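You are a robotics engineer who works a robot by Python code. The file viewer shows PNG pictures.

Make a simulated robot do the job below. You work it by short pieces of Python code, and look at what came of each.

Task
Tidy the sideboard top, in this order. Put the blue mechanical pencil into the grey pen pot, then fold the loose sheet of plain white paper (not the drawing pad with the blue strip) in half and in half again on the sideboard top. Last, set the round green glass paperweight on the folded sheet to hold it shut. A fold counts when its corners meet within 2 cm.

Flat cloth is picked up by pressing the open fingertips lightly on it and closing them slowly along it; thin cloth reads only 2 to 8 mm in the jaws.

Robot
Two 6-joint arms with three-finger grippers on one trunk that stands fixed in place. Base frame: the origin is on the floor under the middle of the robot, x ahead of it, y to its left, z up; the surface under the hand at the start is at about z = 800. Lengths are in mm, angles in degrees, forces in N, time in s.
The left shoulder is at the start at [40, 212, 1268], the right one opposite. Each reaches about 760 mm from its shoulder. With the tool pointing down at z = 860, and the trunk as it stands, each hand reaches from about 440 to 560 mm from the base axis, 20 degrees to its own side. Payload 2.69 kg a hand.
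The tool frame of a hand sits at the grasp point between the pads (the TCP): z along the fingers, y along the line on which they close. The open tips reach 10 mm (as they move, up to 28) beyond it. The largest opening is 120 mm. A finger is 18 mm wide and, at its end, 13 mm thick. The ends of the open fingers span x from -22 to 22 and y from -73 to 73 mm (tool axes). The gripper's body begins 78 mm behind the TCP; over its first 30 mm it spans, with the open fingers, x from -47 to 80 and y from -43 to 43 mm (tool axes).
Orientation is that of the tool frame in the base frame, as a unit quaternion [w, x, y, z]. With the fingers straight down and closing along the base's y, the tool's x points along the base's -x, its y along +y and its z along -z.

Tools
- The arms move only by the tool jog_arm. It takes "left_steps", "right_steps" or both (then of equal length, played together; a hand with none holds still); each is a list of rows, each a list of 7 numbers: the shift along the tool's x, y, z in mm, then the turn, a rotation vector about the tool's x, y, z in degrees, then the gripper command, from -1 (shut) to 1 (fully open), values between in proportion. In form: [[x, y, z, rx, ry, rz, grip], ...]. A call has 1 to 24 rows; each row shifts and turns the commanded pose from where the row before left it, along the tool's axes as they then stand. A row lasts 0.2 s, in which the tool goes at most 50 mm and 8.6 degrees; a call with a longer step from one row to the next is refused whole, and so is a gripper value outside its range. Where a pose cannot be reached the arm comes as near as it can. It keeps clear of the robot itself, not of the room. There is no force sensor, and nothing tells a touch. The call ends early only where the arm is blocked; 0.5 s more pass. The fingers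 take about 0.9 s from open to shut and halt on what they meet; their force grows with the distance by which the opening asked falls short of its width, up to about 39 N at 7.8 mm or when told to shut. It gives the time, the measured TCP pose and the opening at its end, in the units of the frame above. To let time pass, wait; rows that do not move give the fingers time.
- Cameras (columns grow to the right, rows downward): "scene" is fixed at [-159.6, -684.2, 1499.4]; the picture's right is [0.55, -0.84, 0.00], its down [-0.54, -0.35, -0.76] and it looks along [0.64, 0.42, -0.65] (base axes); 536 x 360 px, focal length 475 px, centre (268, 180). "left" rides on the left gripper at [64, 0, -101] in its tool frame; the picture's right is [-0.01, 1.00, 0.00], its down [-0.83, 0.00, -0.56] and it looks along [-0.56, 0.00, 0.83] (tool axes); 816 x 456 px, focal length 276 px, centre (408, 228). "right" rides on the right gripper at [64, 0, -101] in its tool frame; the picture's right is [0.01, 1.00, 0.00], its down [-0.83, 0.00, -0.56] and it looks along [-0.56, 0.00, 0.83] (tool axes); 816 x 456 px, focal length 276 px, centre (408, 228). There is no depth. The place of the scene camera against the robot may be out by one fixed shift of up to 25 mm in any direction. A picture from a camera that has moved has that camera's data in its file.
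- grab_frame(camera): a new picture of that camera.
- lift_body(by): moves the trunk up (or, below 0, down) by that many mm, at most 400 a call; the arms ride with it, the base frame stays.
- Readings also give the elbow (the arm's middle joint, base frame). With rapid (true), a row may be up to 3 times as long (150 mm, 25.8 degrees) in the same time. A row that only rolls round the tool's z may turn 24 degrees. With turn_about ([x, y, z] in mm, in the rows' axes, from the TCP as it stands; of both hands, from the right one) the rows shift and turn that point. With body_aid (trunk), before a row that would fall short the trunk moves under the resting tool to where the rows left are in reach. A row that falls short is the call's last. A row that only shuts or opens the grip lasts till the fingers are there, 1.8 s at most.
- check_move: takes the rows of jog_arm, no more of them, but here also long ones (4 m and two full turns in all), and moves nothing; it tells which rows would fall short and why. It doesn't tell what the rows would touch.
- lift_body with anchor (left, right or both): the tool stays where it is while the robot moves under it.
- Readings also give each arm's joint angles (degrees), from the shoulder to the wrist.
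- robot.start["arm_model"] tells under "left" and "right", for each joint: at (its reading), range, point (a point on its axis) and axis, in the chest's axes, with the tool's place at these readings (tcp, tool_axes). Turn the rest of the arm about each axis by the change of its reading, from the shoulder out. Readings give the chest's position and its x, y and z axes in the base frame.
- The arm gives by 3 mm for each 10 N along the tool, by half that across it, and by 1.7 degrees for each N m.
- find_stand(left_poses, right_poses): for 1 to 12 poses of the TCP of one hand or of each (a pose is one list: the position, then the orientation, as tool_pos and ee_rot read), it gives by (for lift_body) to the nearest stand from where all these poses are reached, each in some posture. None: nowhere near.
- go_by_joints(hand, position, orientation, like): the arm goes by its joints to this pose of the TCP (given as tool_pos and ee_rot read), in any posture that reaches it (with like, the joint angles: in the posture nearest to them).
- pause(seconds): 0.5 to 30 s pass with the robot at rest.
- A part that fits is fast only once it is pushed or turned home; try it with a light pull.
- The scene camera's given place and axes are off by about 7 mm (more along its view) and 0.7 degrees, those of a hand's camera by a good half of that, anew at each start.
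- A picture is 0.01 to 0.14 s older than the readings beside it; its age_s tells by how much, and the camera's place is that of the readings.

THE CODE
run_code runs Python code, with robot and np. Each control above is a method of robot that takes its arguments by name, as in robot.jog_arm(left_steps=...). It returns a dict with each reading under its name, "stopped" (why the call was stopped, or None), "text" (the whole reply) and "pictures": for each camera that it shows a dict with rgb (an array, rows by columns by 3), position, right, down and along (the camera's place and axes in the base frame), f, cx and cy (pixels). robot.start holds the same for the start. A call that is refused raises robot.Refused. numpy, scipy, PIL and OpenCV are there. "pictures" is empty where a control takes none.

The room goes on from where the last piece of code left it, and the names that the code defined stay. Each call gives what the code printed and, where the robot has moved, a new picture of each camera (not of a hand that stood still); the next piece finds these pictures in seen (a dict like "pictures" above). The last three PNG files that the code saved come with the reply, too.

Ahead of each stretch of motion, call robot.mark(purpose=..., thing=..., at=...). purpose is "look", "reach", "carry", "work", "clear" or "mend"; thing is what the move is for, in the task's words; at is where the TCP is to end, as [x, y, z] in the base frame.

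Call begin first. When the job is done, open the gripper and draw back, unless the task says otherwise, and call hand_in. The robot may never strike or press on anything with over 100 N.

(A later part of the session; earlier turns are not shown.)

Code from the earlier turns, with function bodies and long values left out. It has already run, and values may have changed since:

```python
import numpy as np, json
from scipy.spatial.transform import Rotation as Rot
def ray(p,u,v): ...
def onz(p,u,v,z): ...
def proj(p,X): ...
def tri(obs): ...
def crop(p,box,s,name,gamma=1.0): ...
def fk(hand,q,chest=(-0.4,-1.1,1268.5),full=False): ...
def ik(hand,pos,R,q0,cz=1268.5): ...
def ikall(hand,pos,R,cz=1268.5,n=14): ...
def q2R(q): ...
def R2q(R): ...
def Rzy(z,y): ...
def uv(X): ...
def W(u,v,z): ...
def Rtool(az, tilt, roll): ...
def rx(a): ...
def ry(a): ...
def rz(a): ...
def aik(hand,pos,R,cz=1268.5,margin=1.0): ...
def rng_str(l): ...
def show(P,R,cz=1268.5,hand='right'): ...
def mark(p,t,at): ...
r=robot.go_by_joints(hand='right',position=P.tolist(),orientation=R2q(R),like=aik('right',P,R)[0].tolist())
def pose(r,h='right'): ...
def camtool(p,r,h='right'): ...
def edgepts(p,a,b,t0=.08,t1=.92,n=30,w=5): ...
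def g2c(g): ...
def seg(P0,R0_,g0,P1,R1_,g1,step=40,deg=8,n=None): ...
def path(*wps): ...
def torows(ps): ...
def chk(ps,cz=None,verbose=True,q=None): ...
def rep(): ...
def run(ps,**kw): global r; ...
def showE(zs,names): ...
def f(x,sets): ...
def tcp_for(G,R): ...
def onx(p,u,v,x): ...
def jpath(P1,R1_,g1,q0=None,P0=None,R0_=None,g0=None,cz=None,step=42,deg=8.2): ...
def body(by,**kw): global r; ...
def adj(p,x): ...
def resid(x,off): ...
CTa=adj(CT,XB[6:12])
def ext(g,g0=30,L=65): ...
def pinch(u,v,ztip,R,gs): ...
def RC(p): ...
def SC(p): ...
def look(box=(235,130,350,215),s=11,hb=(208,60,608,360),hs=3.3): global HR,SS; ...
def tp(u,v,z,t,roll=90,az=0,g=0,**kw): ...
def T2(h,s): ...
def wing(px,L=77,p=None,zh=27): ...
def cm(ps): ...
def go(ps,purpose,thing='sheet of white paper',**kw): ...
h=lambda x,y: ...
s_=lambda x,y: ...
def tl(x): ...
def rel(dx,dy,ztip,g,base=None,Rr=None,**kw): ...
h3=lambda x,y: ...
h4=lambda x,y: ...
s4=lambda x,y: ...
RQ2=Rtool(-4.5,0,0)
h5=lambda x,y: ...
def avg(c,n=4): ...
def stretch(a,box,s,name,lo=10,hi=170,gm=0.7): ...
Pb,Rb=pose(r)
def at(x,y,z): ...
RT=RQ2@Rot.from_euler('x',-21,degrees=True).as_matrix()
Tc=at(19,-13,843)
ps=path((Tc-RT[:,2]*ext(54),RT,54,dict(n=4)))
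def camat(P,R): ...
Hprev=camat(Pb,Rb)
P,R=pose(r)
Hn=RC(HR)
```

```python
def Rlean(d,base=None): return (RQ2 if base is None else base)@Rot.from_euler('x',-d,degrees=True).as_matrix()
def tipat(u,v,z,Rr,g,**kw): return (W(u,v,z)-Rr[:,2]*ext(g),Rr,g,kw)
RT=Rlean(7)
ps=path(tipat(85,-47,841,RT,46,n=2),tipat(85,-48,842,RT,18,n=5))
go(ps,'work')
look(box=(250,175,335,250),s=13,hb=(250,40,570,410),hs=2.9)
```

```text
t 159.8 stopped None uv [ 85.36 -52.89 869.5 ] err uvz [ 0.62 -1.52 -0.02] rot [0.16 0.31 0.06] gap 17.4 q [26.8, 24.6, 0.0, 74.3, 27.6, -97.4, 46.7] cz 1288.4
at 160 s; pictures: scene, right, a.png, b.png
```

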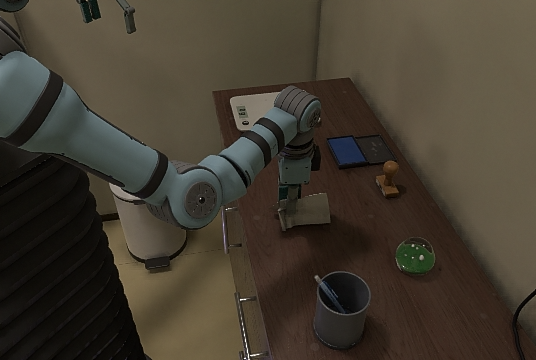

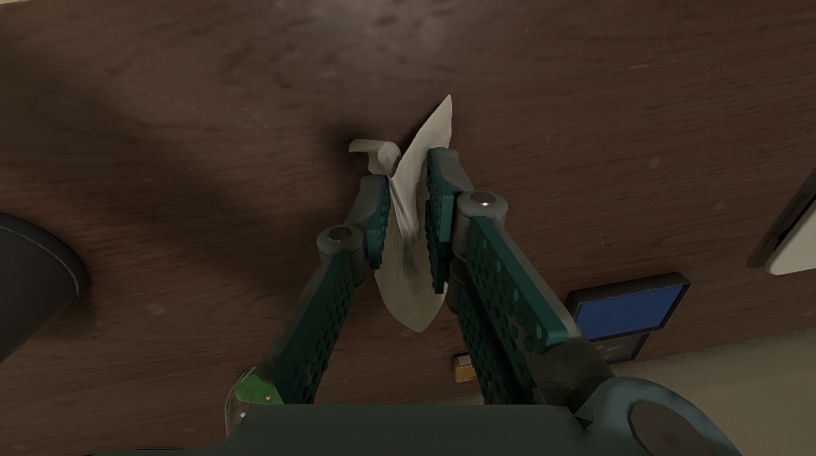

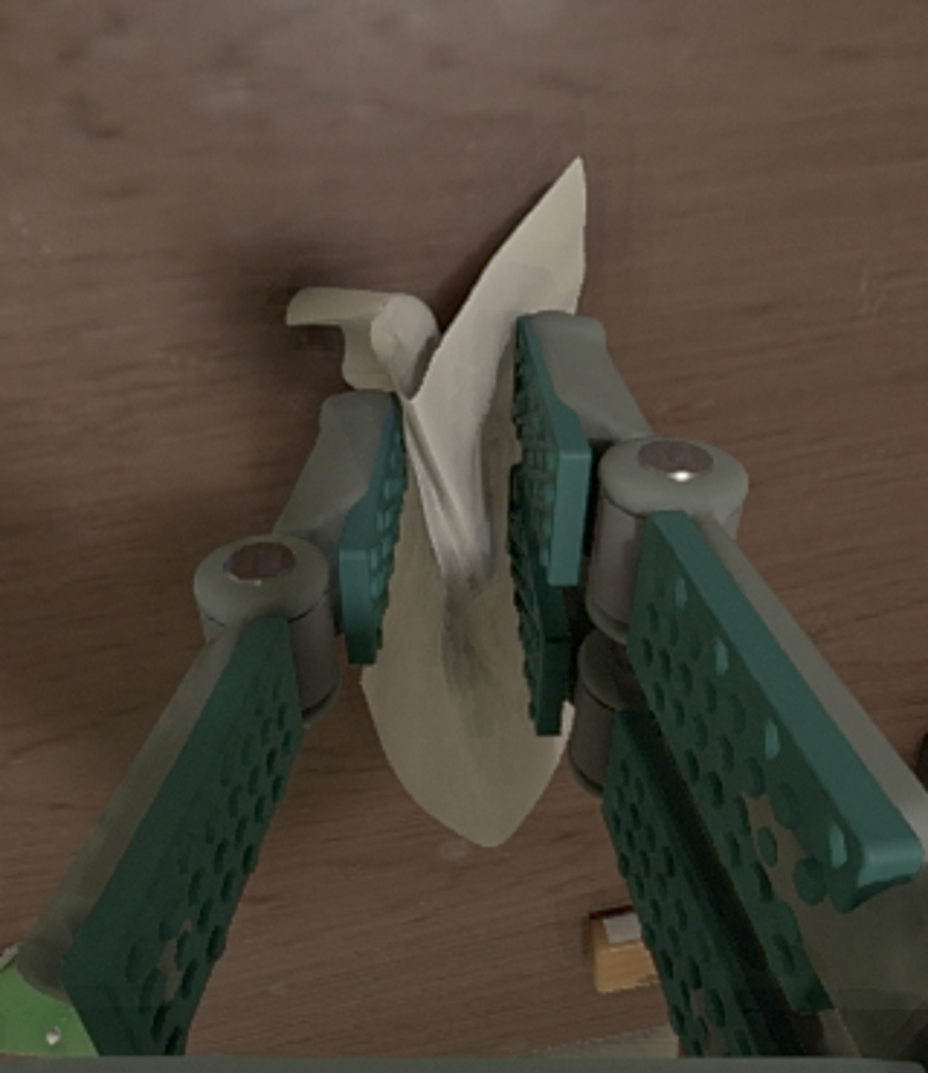

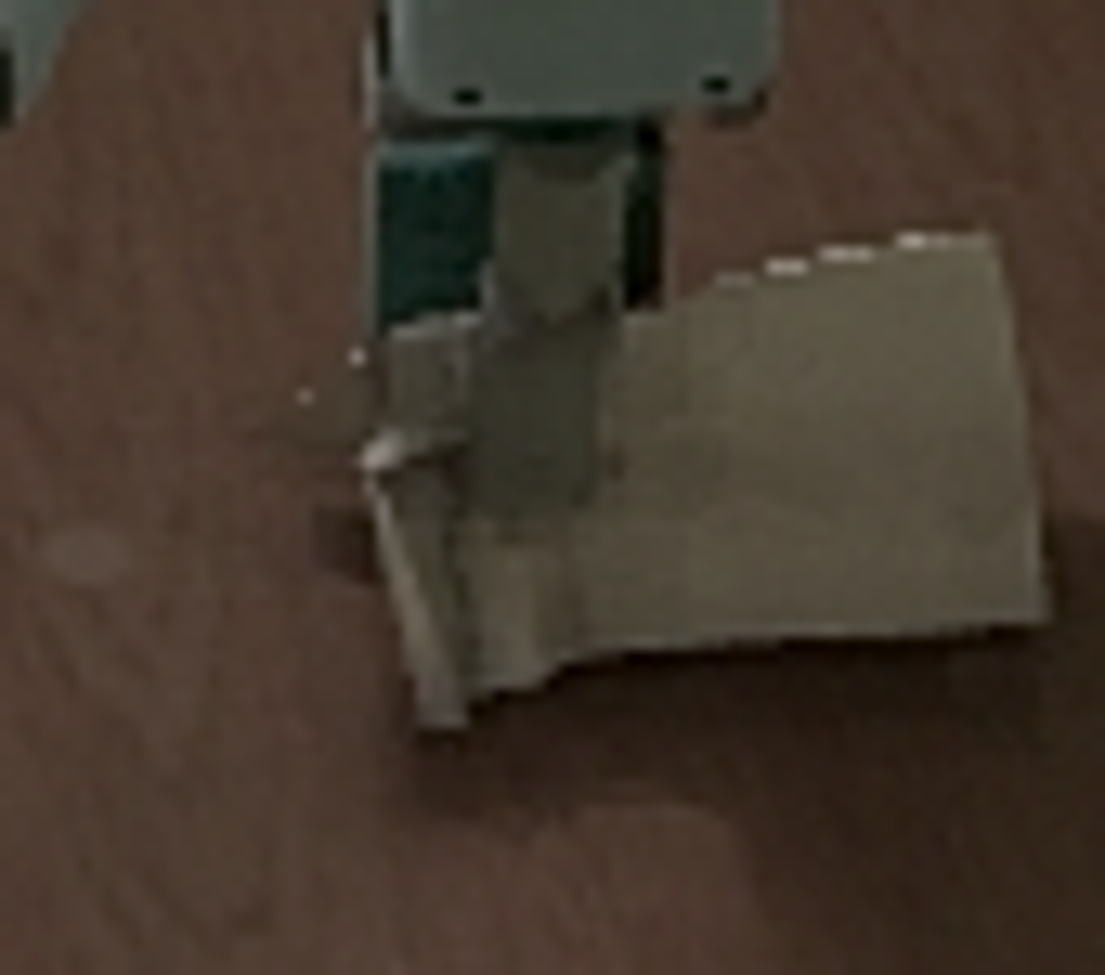

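```python
P,R=pose(r)
def TT(n,b,c):
    X,e=tri([(RC(HR),*b),(SC(SS),*c)]);print(n,uv(X),e,R.T@(X-P))
for n,b,c in [('crease+',(579,157),(262,430)),('ridge open',(495,846),(995,235)),('ridge crease',(411,400),(392,330)),('crease-',(287,322),(465,725)),('open-',(361,680),(1050,622))]: TT(n,h5(*b),s4(*c))
print([tl(uv(onz(RC(HR),*h5(573,708),z))) for z in (802,810)])
```

```text
crease+ [ 46.42 -23.94 824.21] [2.5, 2.5] [40.81 19.99 48.37]
ridge open [155.68 -52.51 875.66] [0.8, 0.8] [-70.05   6.59  -5.77]
ridge crease [ 62.09 -58.56 875.69] [0.4, 0.4] [22.79 -6.65 -6.94]
crease- [ 70.72 -79.25 811.03] [0.8, 0.8] [ 12.23 -34.48  54.68]
open- [162.54 -77.94 816.91] [1.1, 1.1] [-79.18 -25.33  49.39]
[array([-110.44,   33.48,   71.6 ]), array([-102.12,   31.85,   63.38])]
at 160 s; pictures: none, as the robot has not moved
```

```python
ps=path(tipat(85,-48,838,Rlean(4),11,n=2),tipat(85,-48,835,Rlean(2),5,n=2),tipat(85,-48,834,Rlean(2),0,n=1))+[tipat(85,-48,835.5,Rlean(2),0)[:3]]
go(ps,'work')
look(box=(250,175,335,250),s=13,hb=(250,40,570,410),hs=2.9)
```

```text
t 161.3 stopped None uv [ 84.43 -48.83 862.8 ] err uvz [-0.49  0.09  1.07] rot [-0.23  0.37  0.04] gap 1.8 q [30.5, 21.0, 0.0, 68.6, 19.8, -99.2, 45.1] cz 1288.4
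at 162 s; pictures: scene, right, a.png, b.png
```

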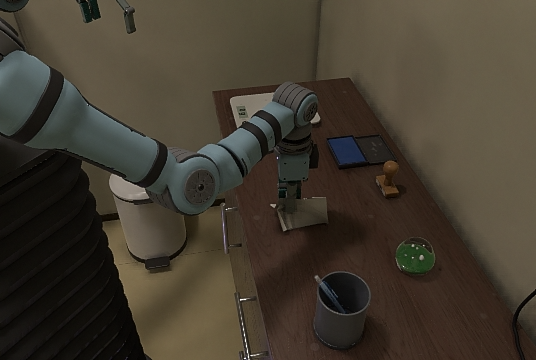

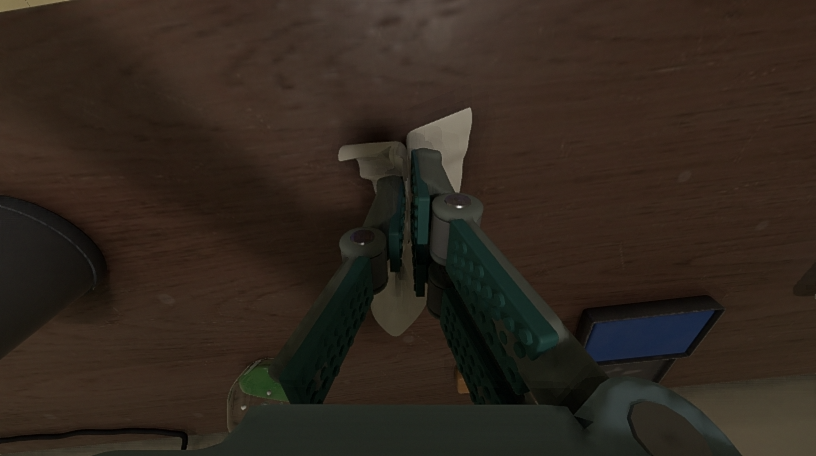

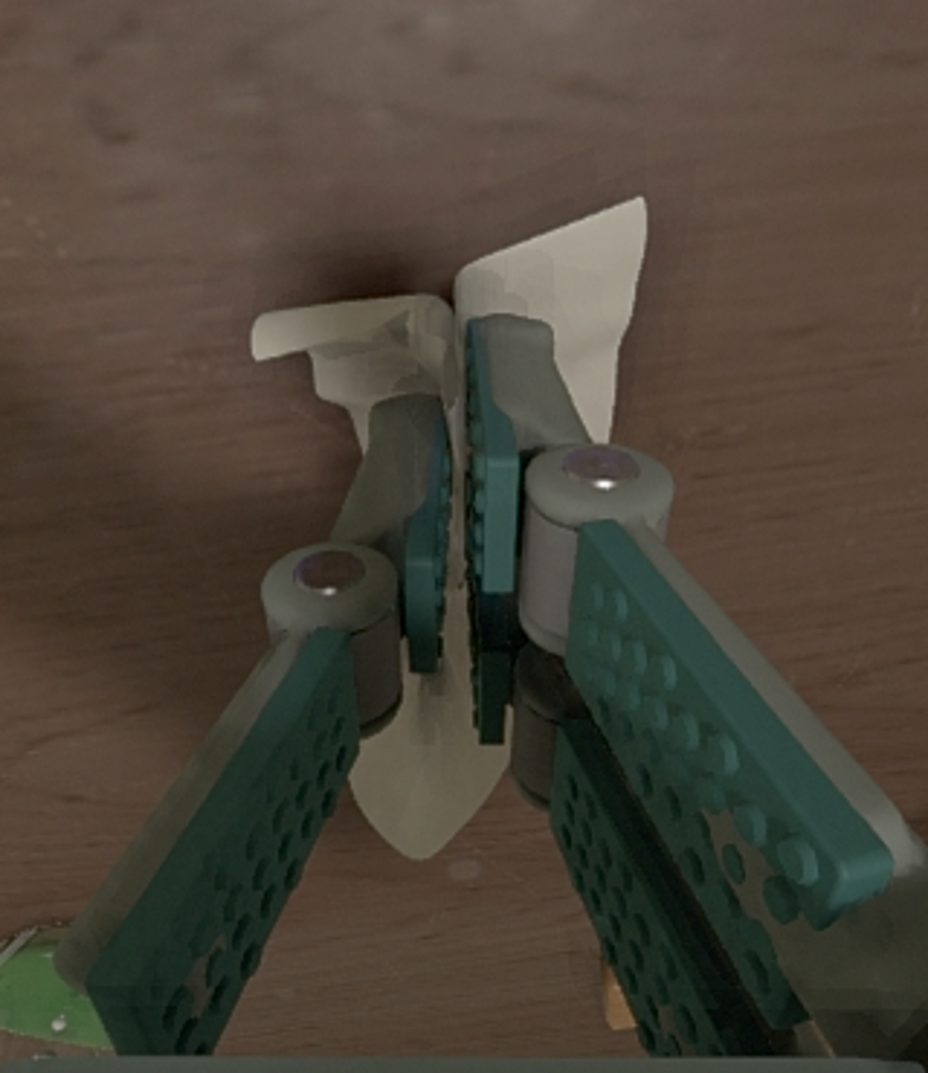

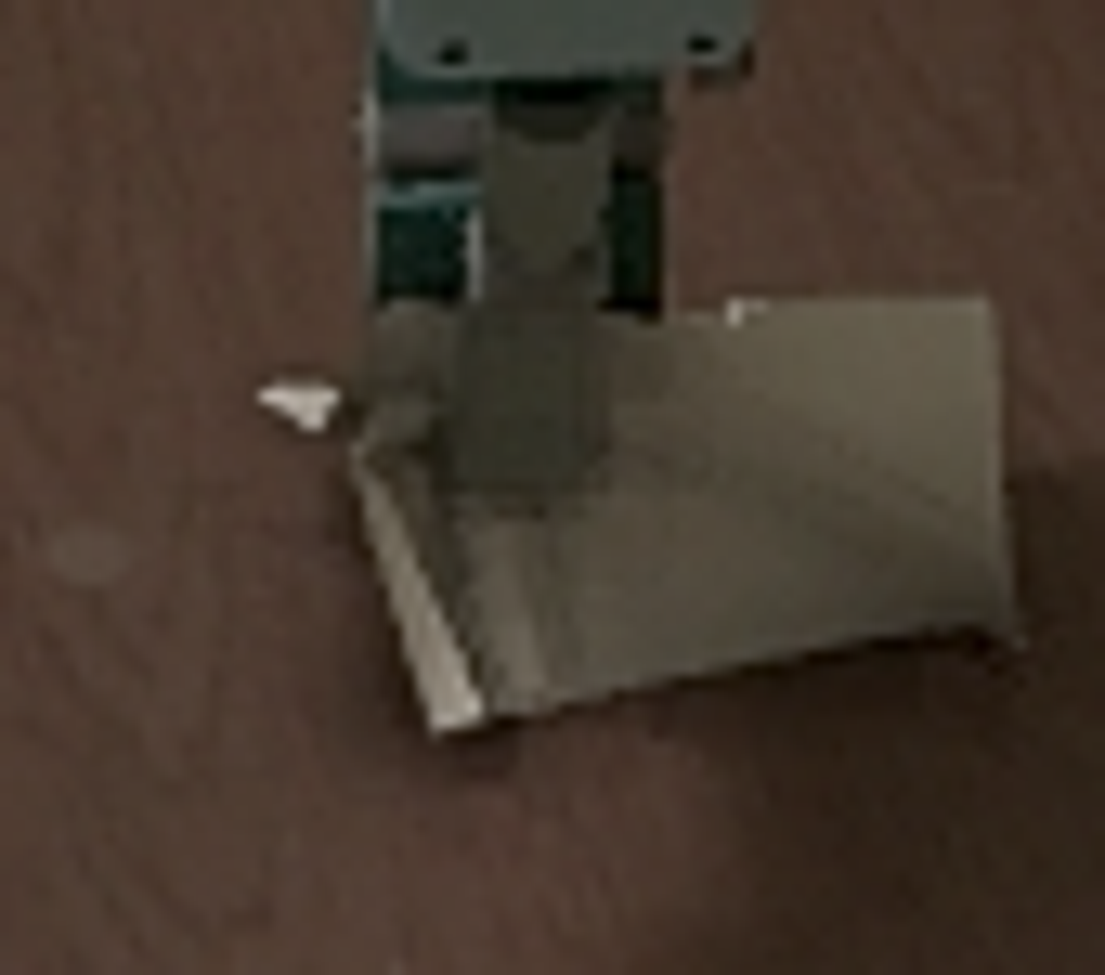

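```python
P,R=pose(r)
for n,b,c in [('crease+',(643,197),(262,395)),('ridge open',(422,858),(988,300)),('crease-',(254,358),(485,712)),('crease- outer',(258,318),(437,735)),('foot-',(440,297),(355,455))]: TT(n,h5(*b),s4(*c))
print([tl(uv(onz(SC(SS),*s4(1022,645),z))) for z in (802,810,820)])
stretch(avg('scene'),(262,185,340,245),16,'b.png',hi=130)
```

```text
crease+ [ 49.42 -15.63 823.94] [0.8, 0.8] [37.26 29.17 39.99]
ridge open [152.26 -62.17 871.16] [1.2, 1.2] [-68.61  -7.76  -9.02]
crease- [ 72.09 -85.27 819.7 ] [1.1, 1.1] [  9.21 -38.59  42.  ]
crease- outer [ 65.62 -84.11 814.88] [0.5, 0.5] [ 15.73 -38.08  46.88]
foot- [ 57.76 -49.87 841.9 ] [1.3, 1.3] [26.39 -3.75 20.96]
[array([-80.09, -13.96,  59.92]), array([-77.98, -21.35,  51.7 ]), array([-75.34, -30.59,  41.43])]
at 166 s; pictures: b.png
```

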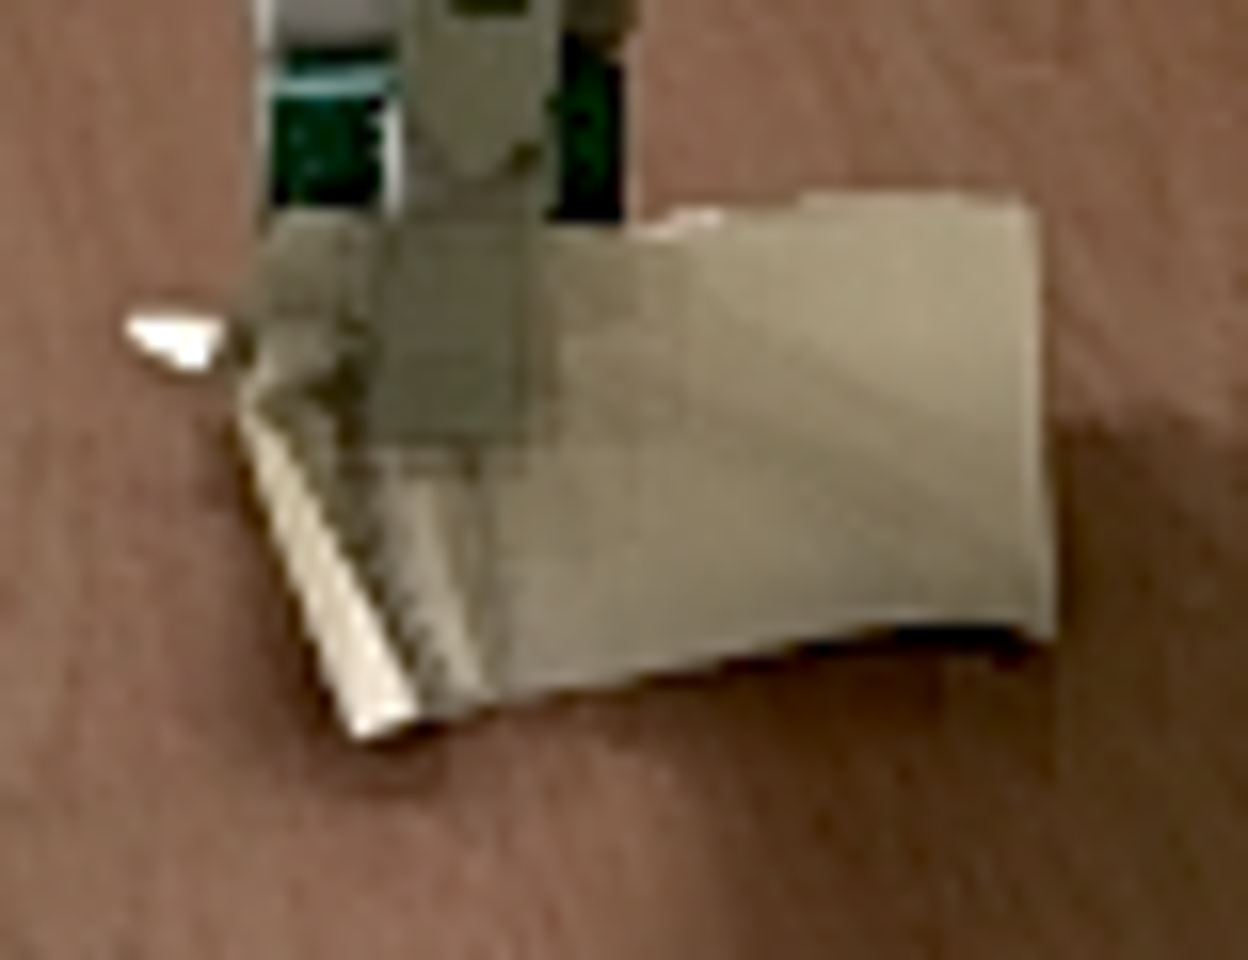

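```python
ps=path(tipat(85,-48,836,Rlean(2),34,n=2),tipat(88,-48,846,Rlean(2),66,n=2),tipat(128,-52,850,Rlean(2),72,n=3))
go(ps,'reach')
look(box=(250,175,335,250),s=13,hb=(250,40,570,410),hs=2.9)
```

```text
t 170.3 stopped None uv [127.54 -53.86 873.9 ] err uvz [-0.4  -1.01 -0.6 ] rot [0.07 0.24 0.04] gap 71.8 q [39.5, 23.4, 0.0, 53.8, 19.6, -94.3, 38.9] cz 1288.4
at 170 s; pictures: scene, right, a.png, b.png
```

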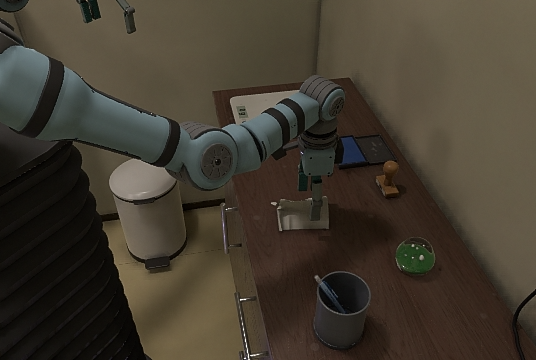

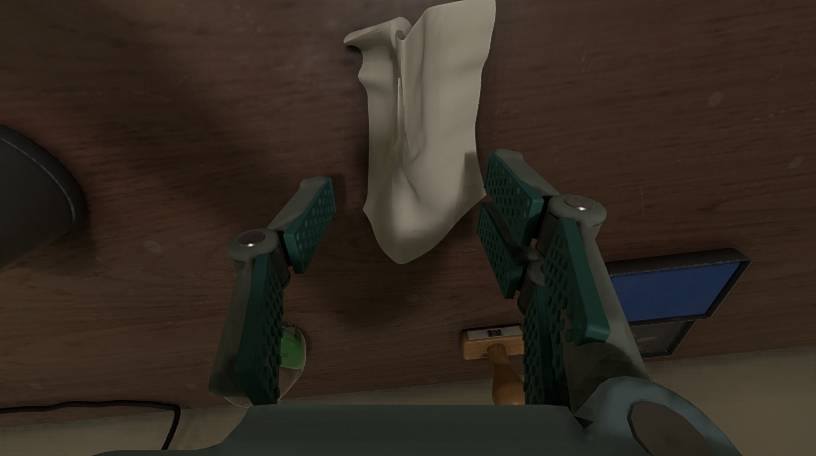

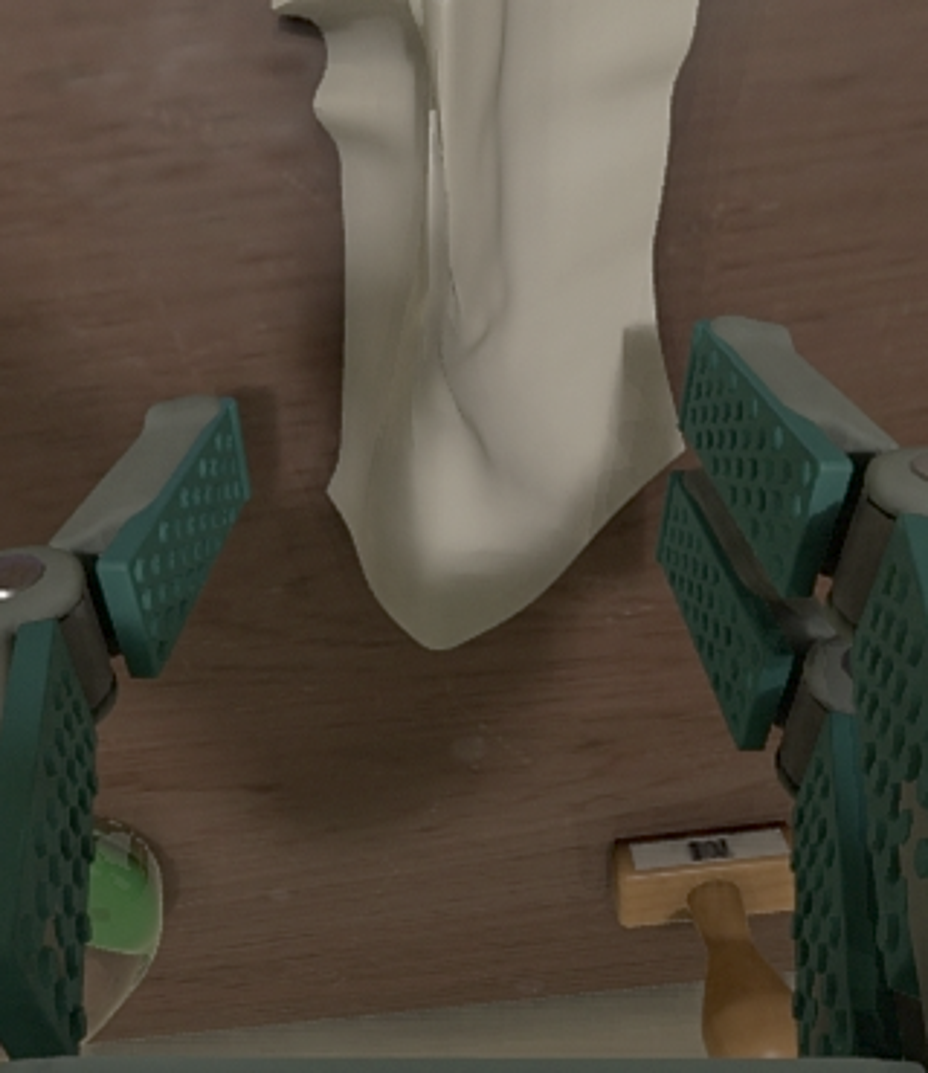

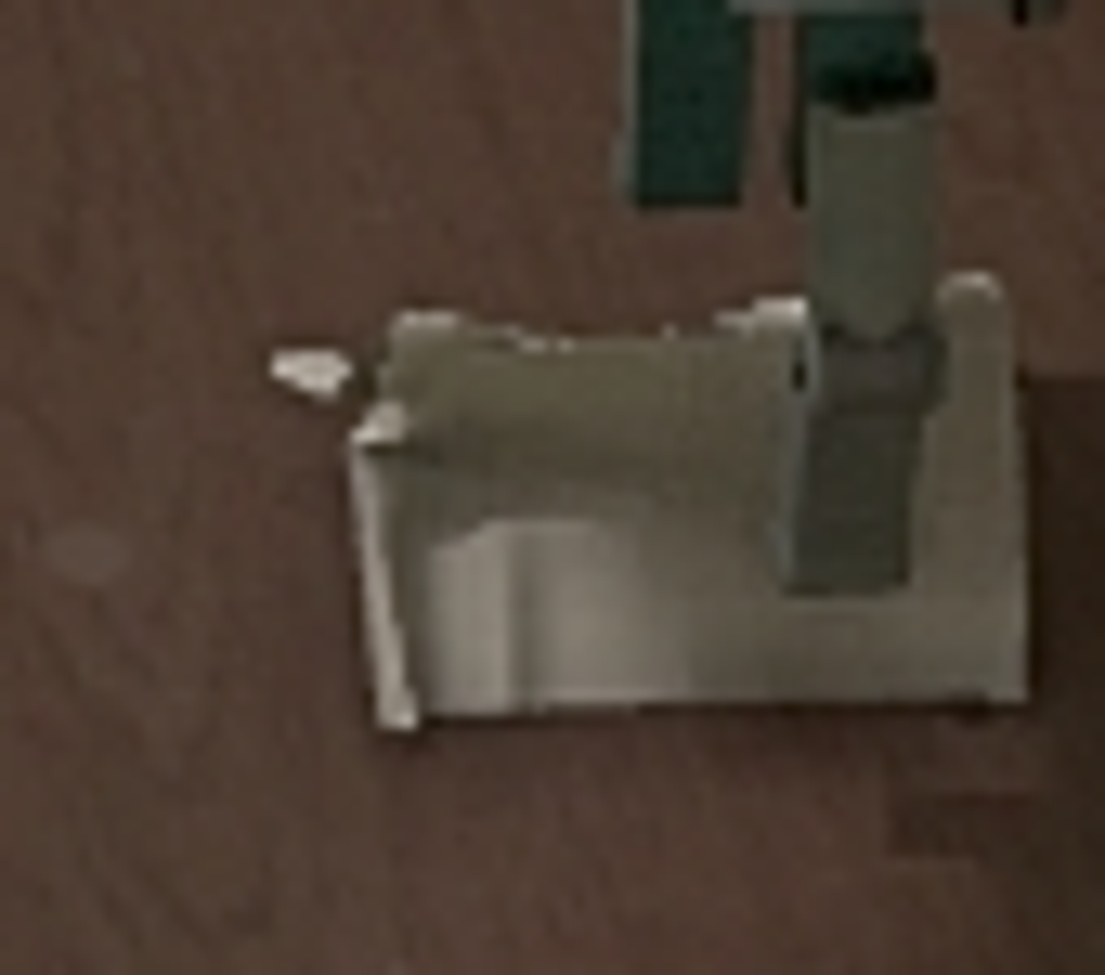

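```python
P,R=pose(r); Hprev=RC(HR)
for n,b,c in [('ridge open',h5(440,650),(995,275)),('open-',h5(328,490),(1027,700)),('crease-',(344,41),(418,715)),('crease+',(494,-2),(270,368))]: TT(n,b,s4(*c))
for q in [(685,447),(655,250),(672,100)]: print([(uv(onz(RC(HR),*h5(*q),z)),tl(uv(onz(RC(HR),*h5(*q),z)))) for z in (802,812)])
stretch(avg('right'),(325,0,515,275),4.2,'a.png')
```

```text
ridge open [153.75 -59.27 873.87] [1.0, 1.0] [-26.55  -3.35  -0.2 ]
open- [157.82 -85.13 808.41] [0.8, 0.8] [-32.9  -31.14  64.27]
crease- [ 63.2  -77.91 813.49] [1.1, 1.1] [ 62.01 -31.13  59.6 ]
crease+ [ 52.48 -10.09 824.53] [0.1, 0.1] [78.02 36.   51.03]
[(array([157.41,   0.93, 802.  ]), array([-25.83,  54.34,  73.78])), (array([152.07,  -2.24, 812.  ]), array([-20.71,  51.13,  63.68]))]
[(array([110.43,  -9.  , 802.  ]), array([20.24, 40.79, 73.49])), (array([107.82, -11.59, 812.  ]), array([22.68, 38.36, 63.41]))]
[(array([ 82.95,  -7.32, 802.  ]), array([47.76, 40.32, 73.59])), (array([ 81.95, -10.01, 812.  ]), array([48.6 , 37.93, 63.51]))]
at 170 s; pictures: a.png
```

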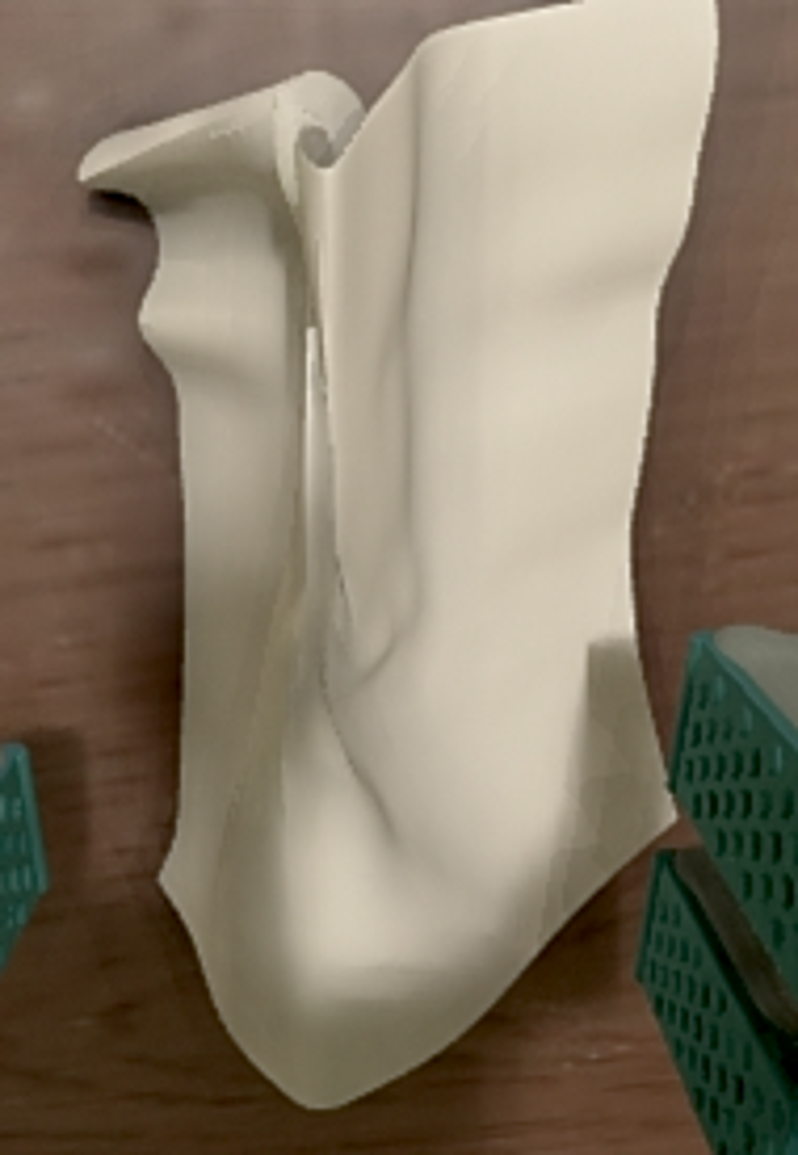

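```python
ps=path(tipat(128,-48,844,Rlean(2),62,n=2),tipat(128,-49,845,Rlean(2),30,n=5),tipat(128,-50,847,Rlean(2),6,n=5),tipat(128,-50,849,Rlean(2),0,n=1))+[tipat(128,-50,851,Rlean(2),0)[:3]]
go(ps,'work')
look(box=(250,175,335,250),s=13,hb=(270,0,550,340),hs=3.2)
```

```text
t 199.4 stopped None uv [128.44 -53.6  876.9 ] err uvz [ 0.52 -2.69 -0.33] rot [-0.25  0.11  0.14] gap 1.2 q [39.7, 23.3, 0.0, 54.2, 19.4, -95.0, 39.1] cz 1288.4
at 200 s; pictures: scene, right, a.png, b.png
```

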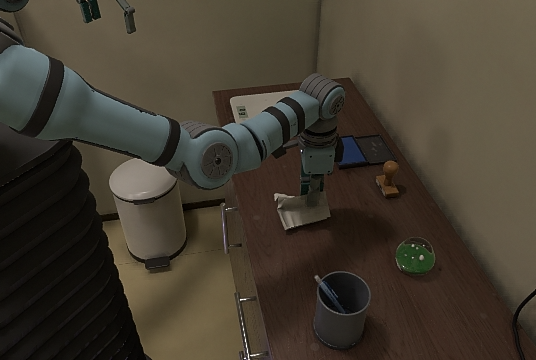

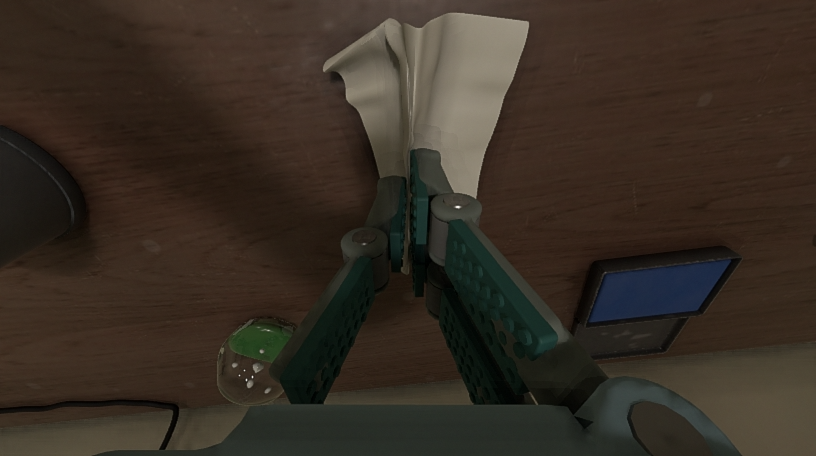

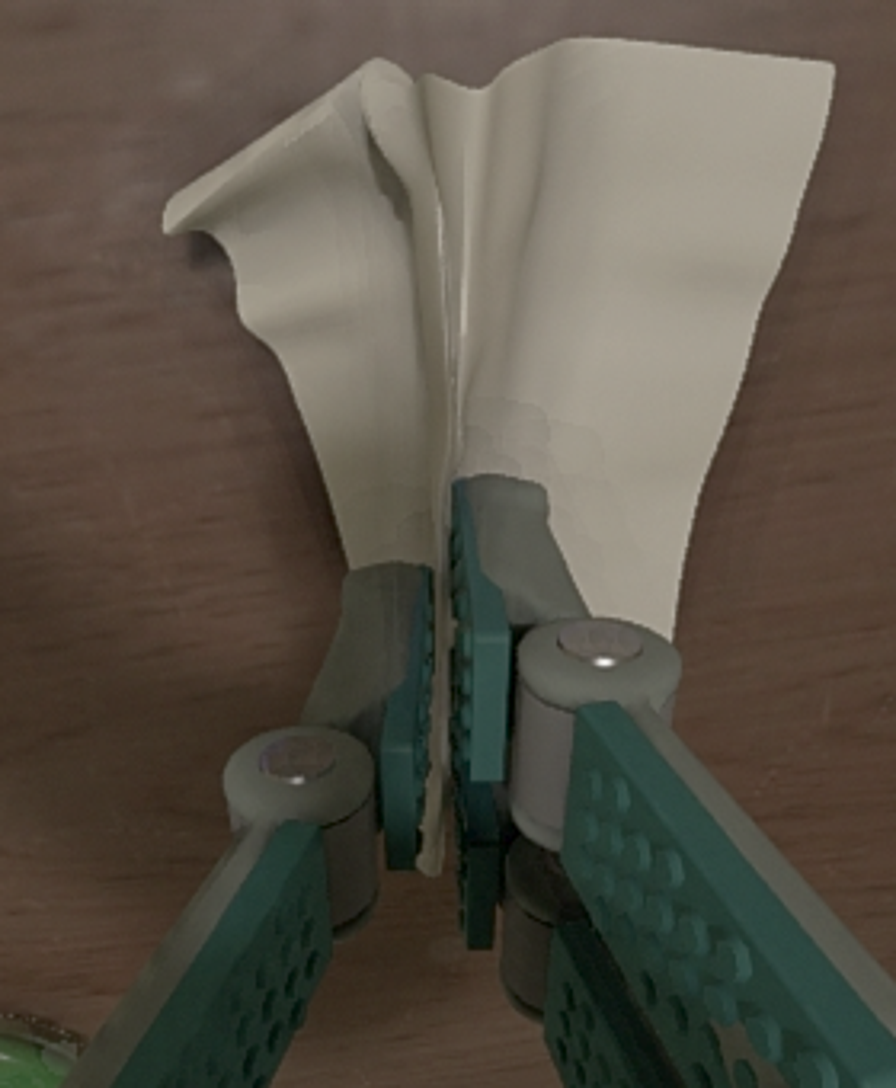

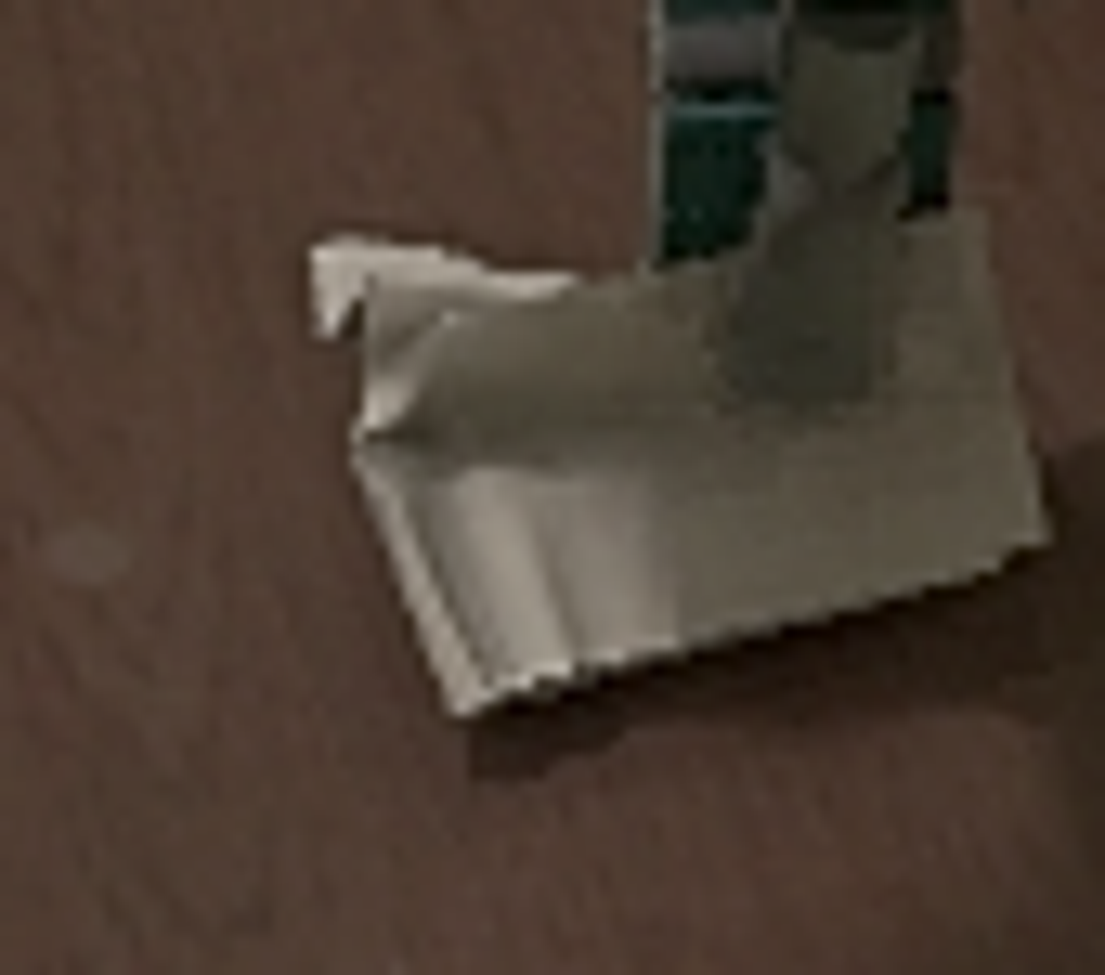

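```python
ps=path(tipat(128,-50,845,Rlean(2),0,n=1),tipat(128,-50,845,Rlean(2),30,n=2),tipat(124,-49,852,Rlean(2),54,n=2),tipat(94,-47,852,Rlean(2),54,n=2))
go(ps,'reach')
look(box=(250,175,335,250),s=13,hb=(270,30,550,370),hs=3.2)
```

```text
t 206.0 stopped None uv [ 94.45 -49.36 879.5 ] err uvz [ 0.52 -1.43  0.63] rot [-0.14  0.15  0.14] gap 53.4 q [32.5, 22.1, 0.0, 68.7, 20.5, -101.3, 44.7] cz 1288.4
at 206 s; pictures: scene, right, a.png, b.png
```

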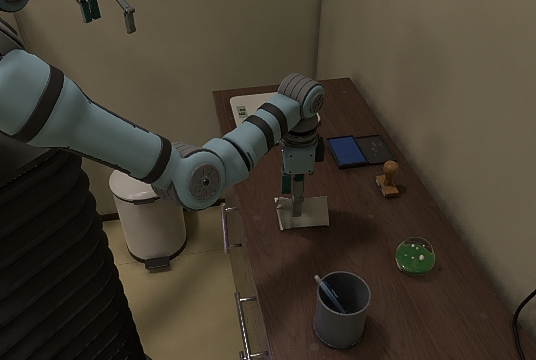

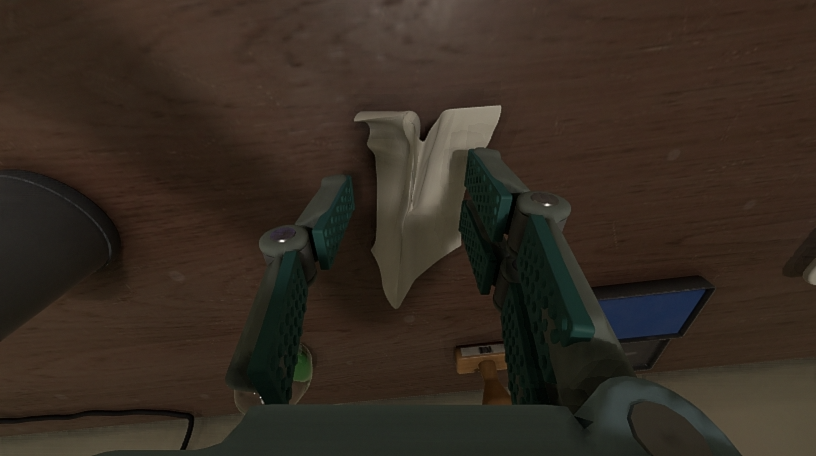

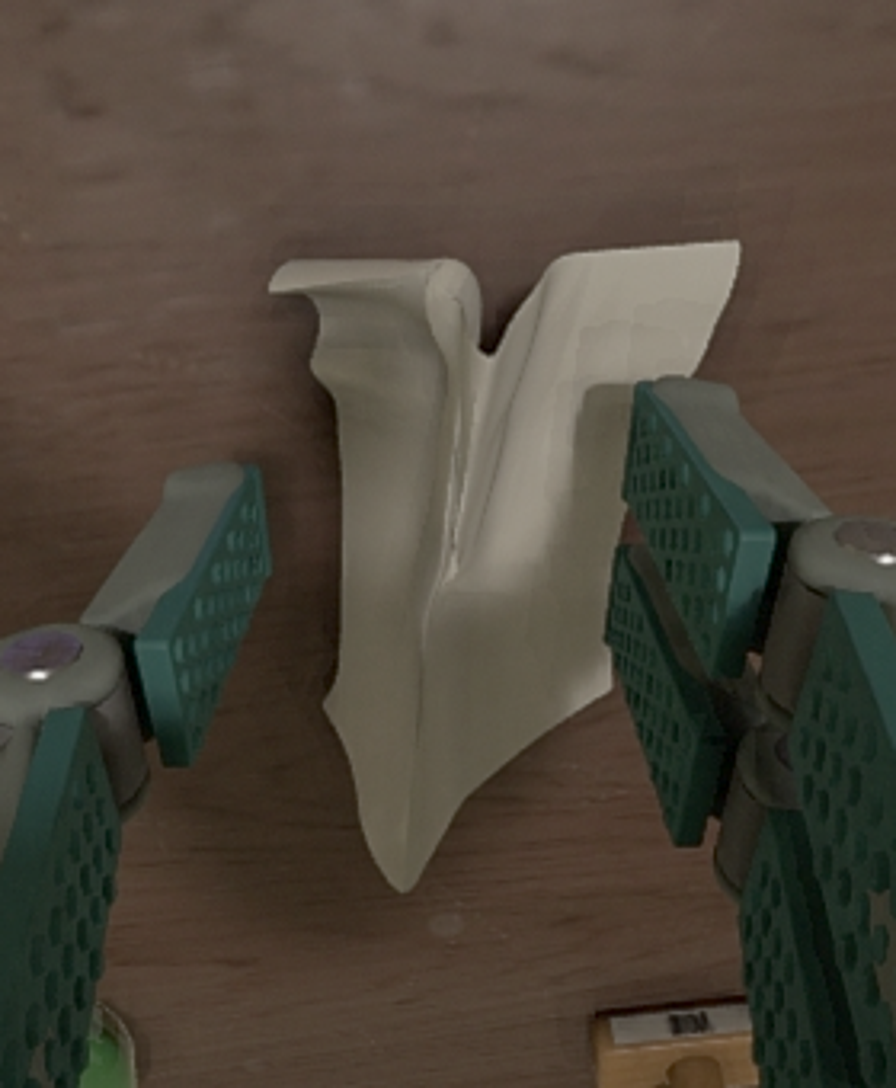

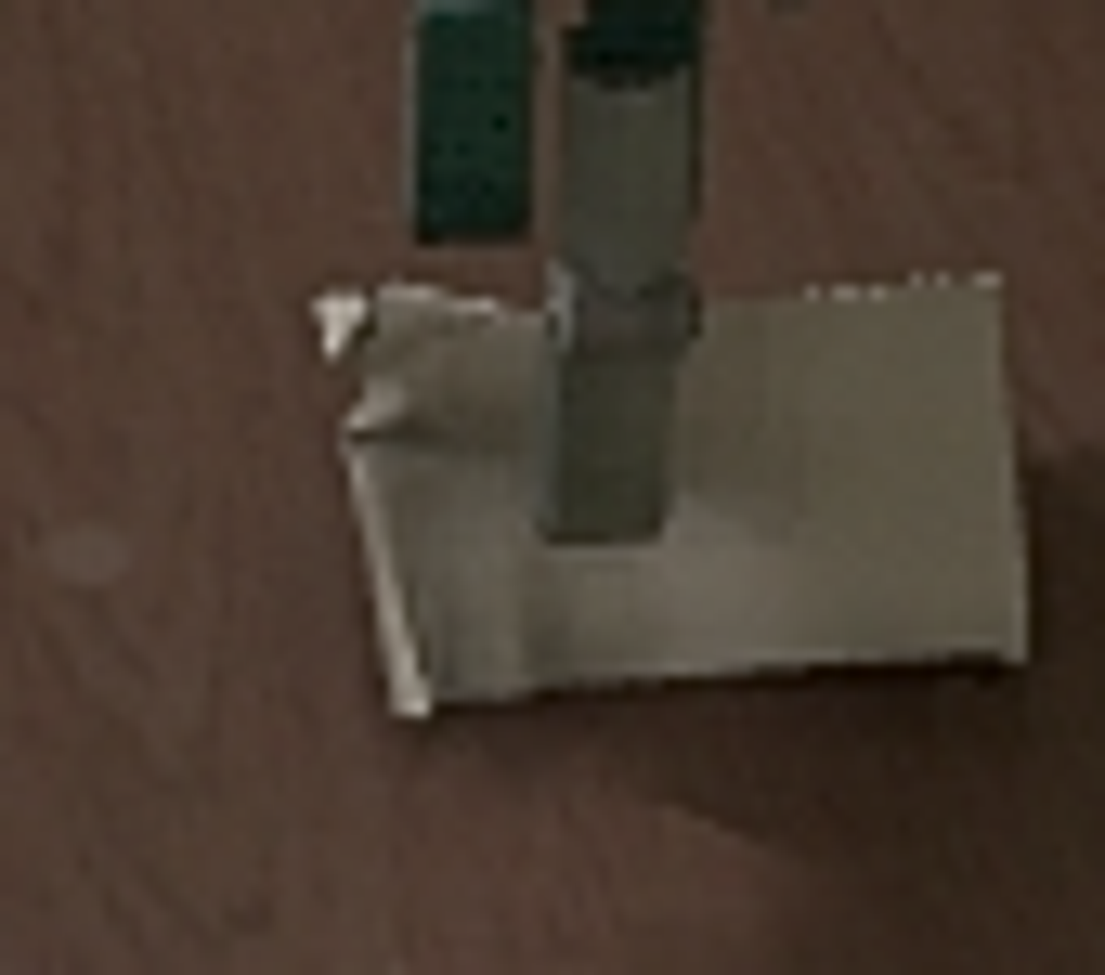

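```python
P,R=pose(r); Hprev=RC(HR)
h6=lambda x,y:(270+x/3.2,30+y/3.2)
for n,b,c in [('ridge open',(403,891),(1000,278)),('open-',(324,708),(1028,665)),('crease-',(269,291),(432,712)),('crease+',(739,241),(310,302)),('ridge crease',(490,355),(378,290)),('foot-',(440,260),(345,435)),('foot+',(560,256),(330,355))]: TT(n,h6(*b),s4(*c))
for q in [(612,690),(625,520)]: print([tl(uv(onz(RC(HR),*h6(*q),z))) for z in (802,812,822)])
```

```text
ridge open [153.39 -62.85 876.14] [1.2, 1.2] [-59.81  -9.06   2.92]
open- [158.54 -82.83 813.99] [0.3, 0.3] [-66.61 -30.59  64.4 ]
crease- [ 65.15 -78.28 813.72] [1.3, 1.3] [ 26.85 -33.17  64.81]
crease+ [ 60.34   0.76 827.74] [0.4, 0.4] [37.69 45.69 53.35]
ridge crease [ 62.79 -43.08 869.67] [0.4, 0.4] [32.01  3.54 10.03]
foot- [ 56.6  -47.96 844.78] [1.1, 1.1] [37.75 -2.6  34.75]
foot+ [ 57.31 -30.81 845.54] [1.0, 1.0] [38.36 14.58 34.54]
[array([-72.16,  40.66,  78.67]), array([-64.48,  38.22,  68.61]), array([-56.81,  35.78,  58.54])]
[array([-24.29,  38.64,  78.73]), array([-19.31,  36.31,  68.66]), array([-14.32,  33.98,  58.59])]
at 206 s; pictures: none, as the robot has not moved
```

```python
RQ3=Rtool(-8,0,0); RT=Rlean(8,RQ3)
ps=path(tipat(99,-43,843,RT,46,n=2),tipat(99,-43,843,RT,28,n=2),tipat(99,-44,845,RT,6,n=4),tipat(99,-44,846,RT,0,n=1))+path(tipat(99,-44,847,RT,0))[-1:]
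go(ps,'reach')
ps=path(tipat(101,-44,865,RT,0,n=2))
go(ps,'work')
look(box=(250,165,335,240),s=13,hb=(270,30,550,370),hs=3.2)
```

```text
t 215.0 stopped None uv [ 99.08 -48.56 874.3 ] err uvz [ 0.59 -0.94  1.31] rot [-0.17 -0.1   0.19] gap 2.5 q [29.2, 25.0, 0.0, 71.0, 27.5, -95.9, 48.6] cz 1288.4
t 216.3 stopped None uv [100.47 -49.54 891.4 ] err uvz [-0.02 -1.93  0.41] rot [-0.31 -0.03  0.14] gap 1.6 q [29.8, 25.9, 0.0, 74.0, 28.3, -99.3, 49.8] cz 1288.4
at 217 s; pictures: scene, right, a.png, b.png
```

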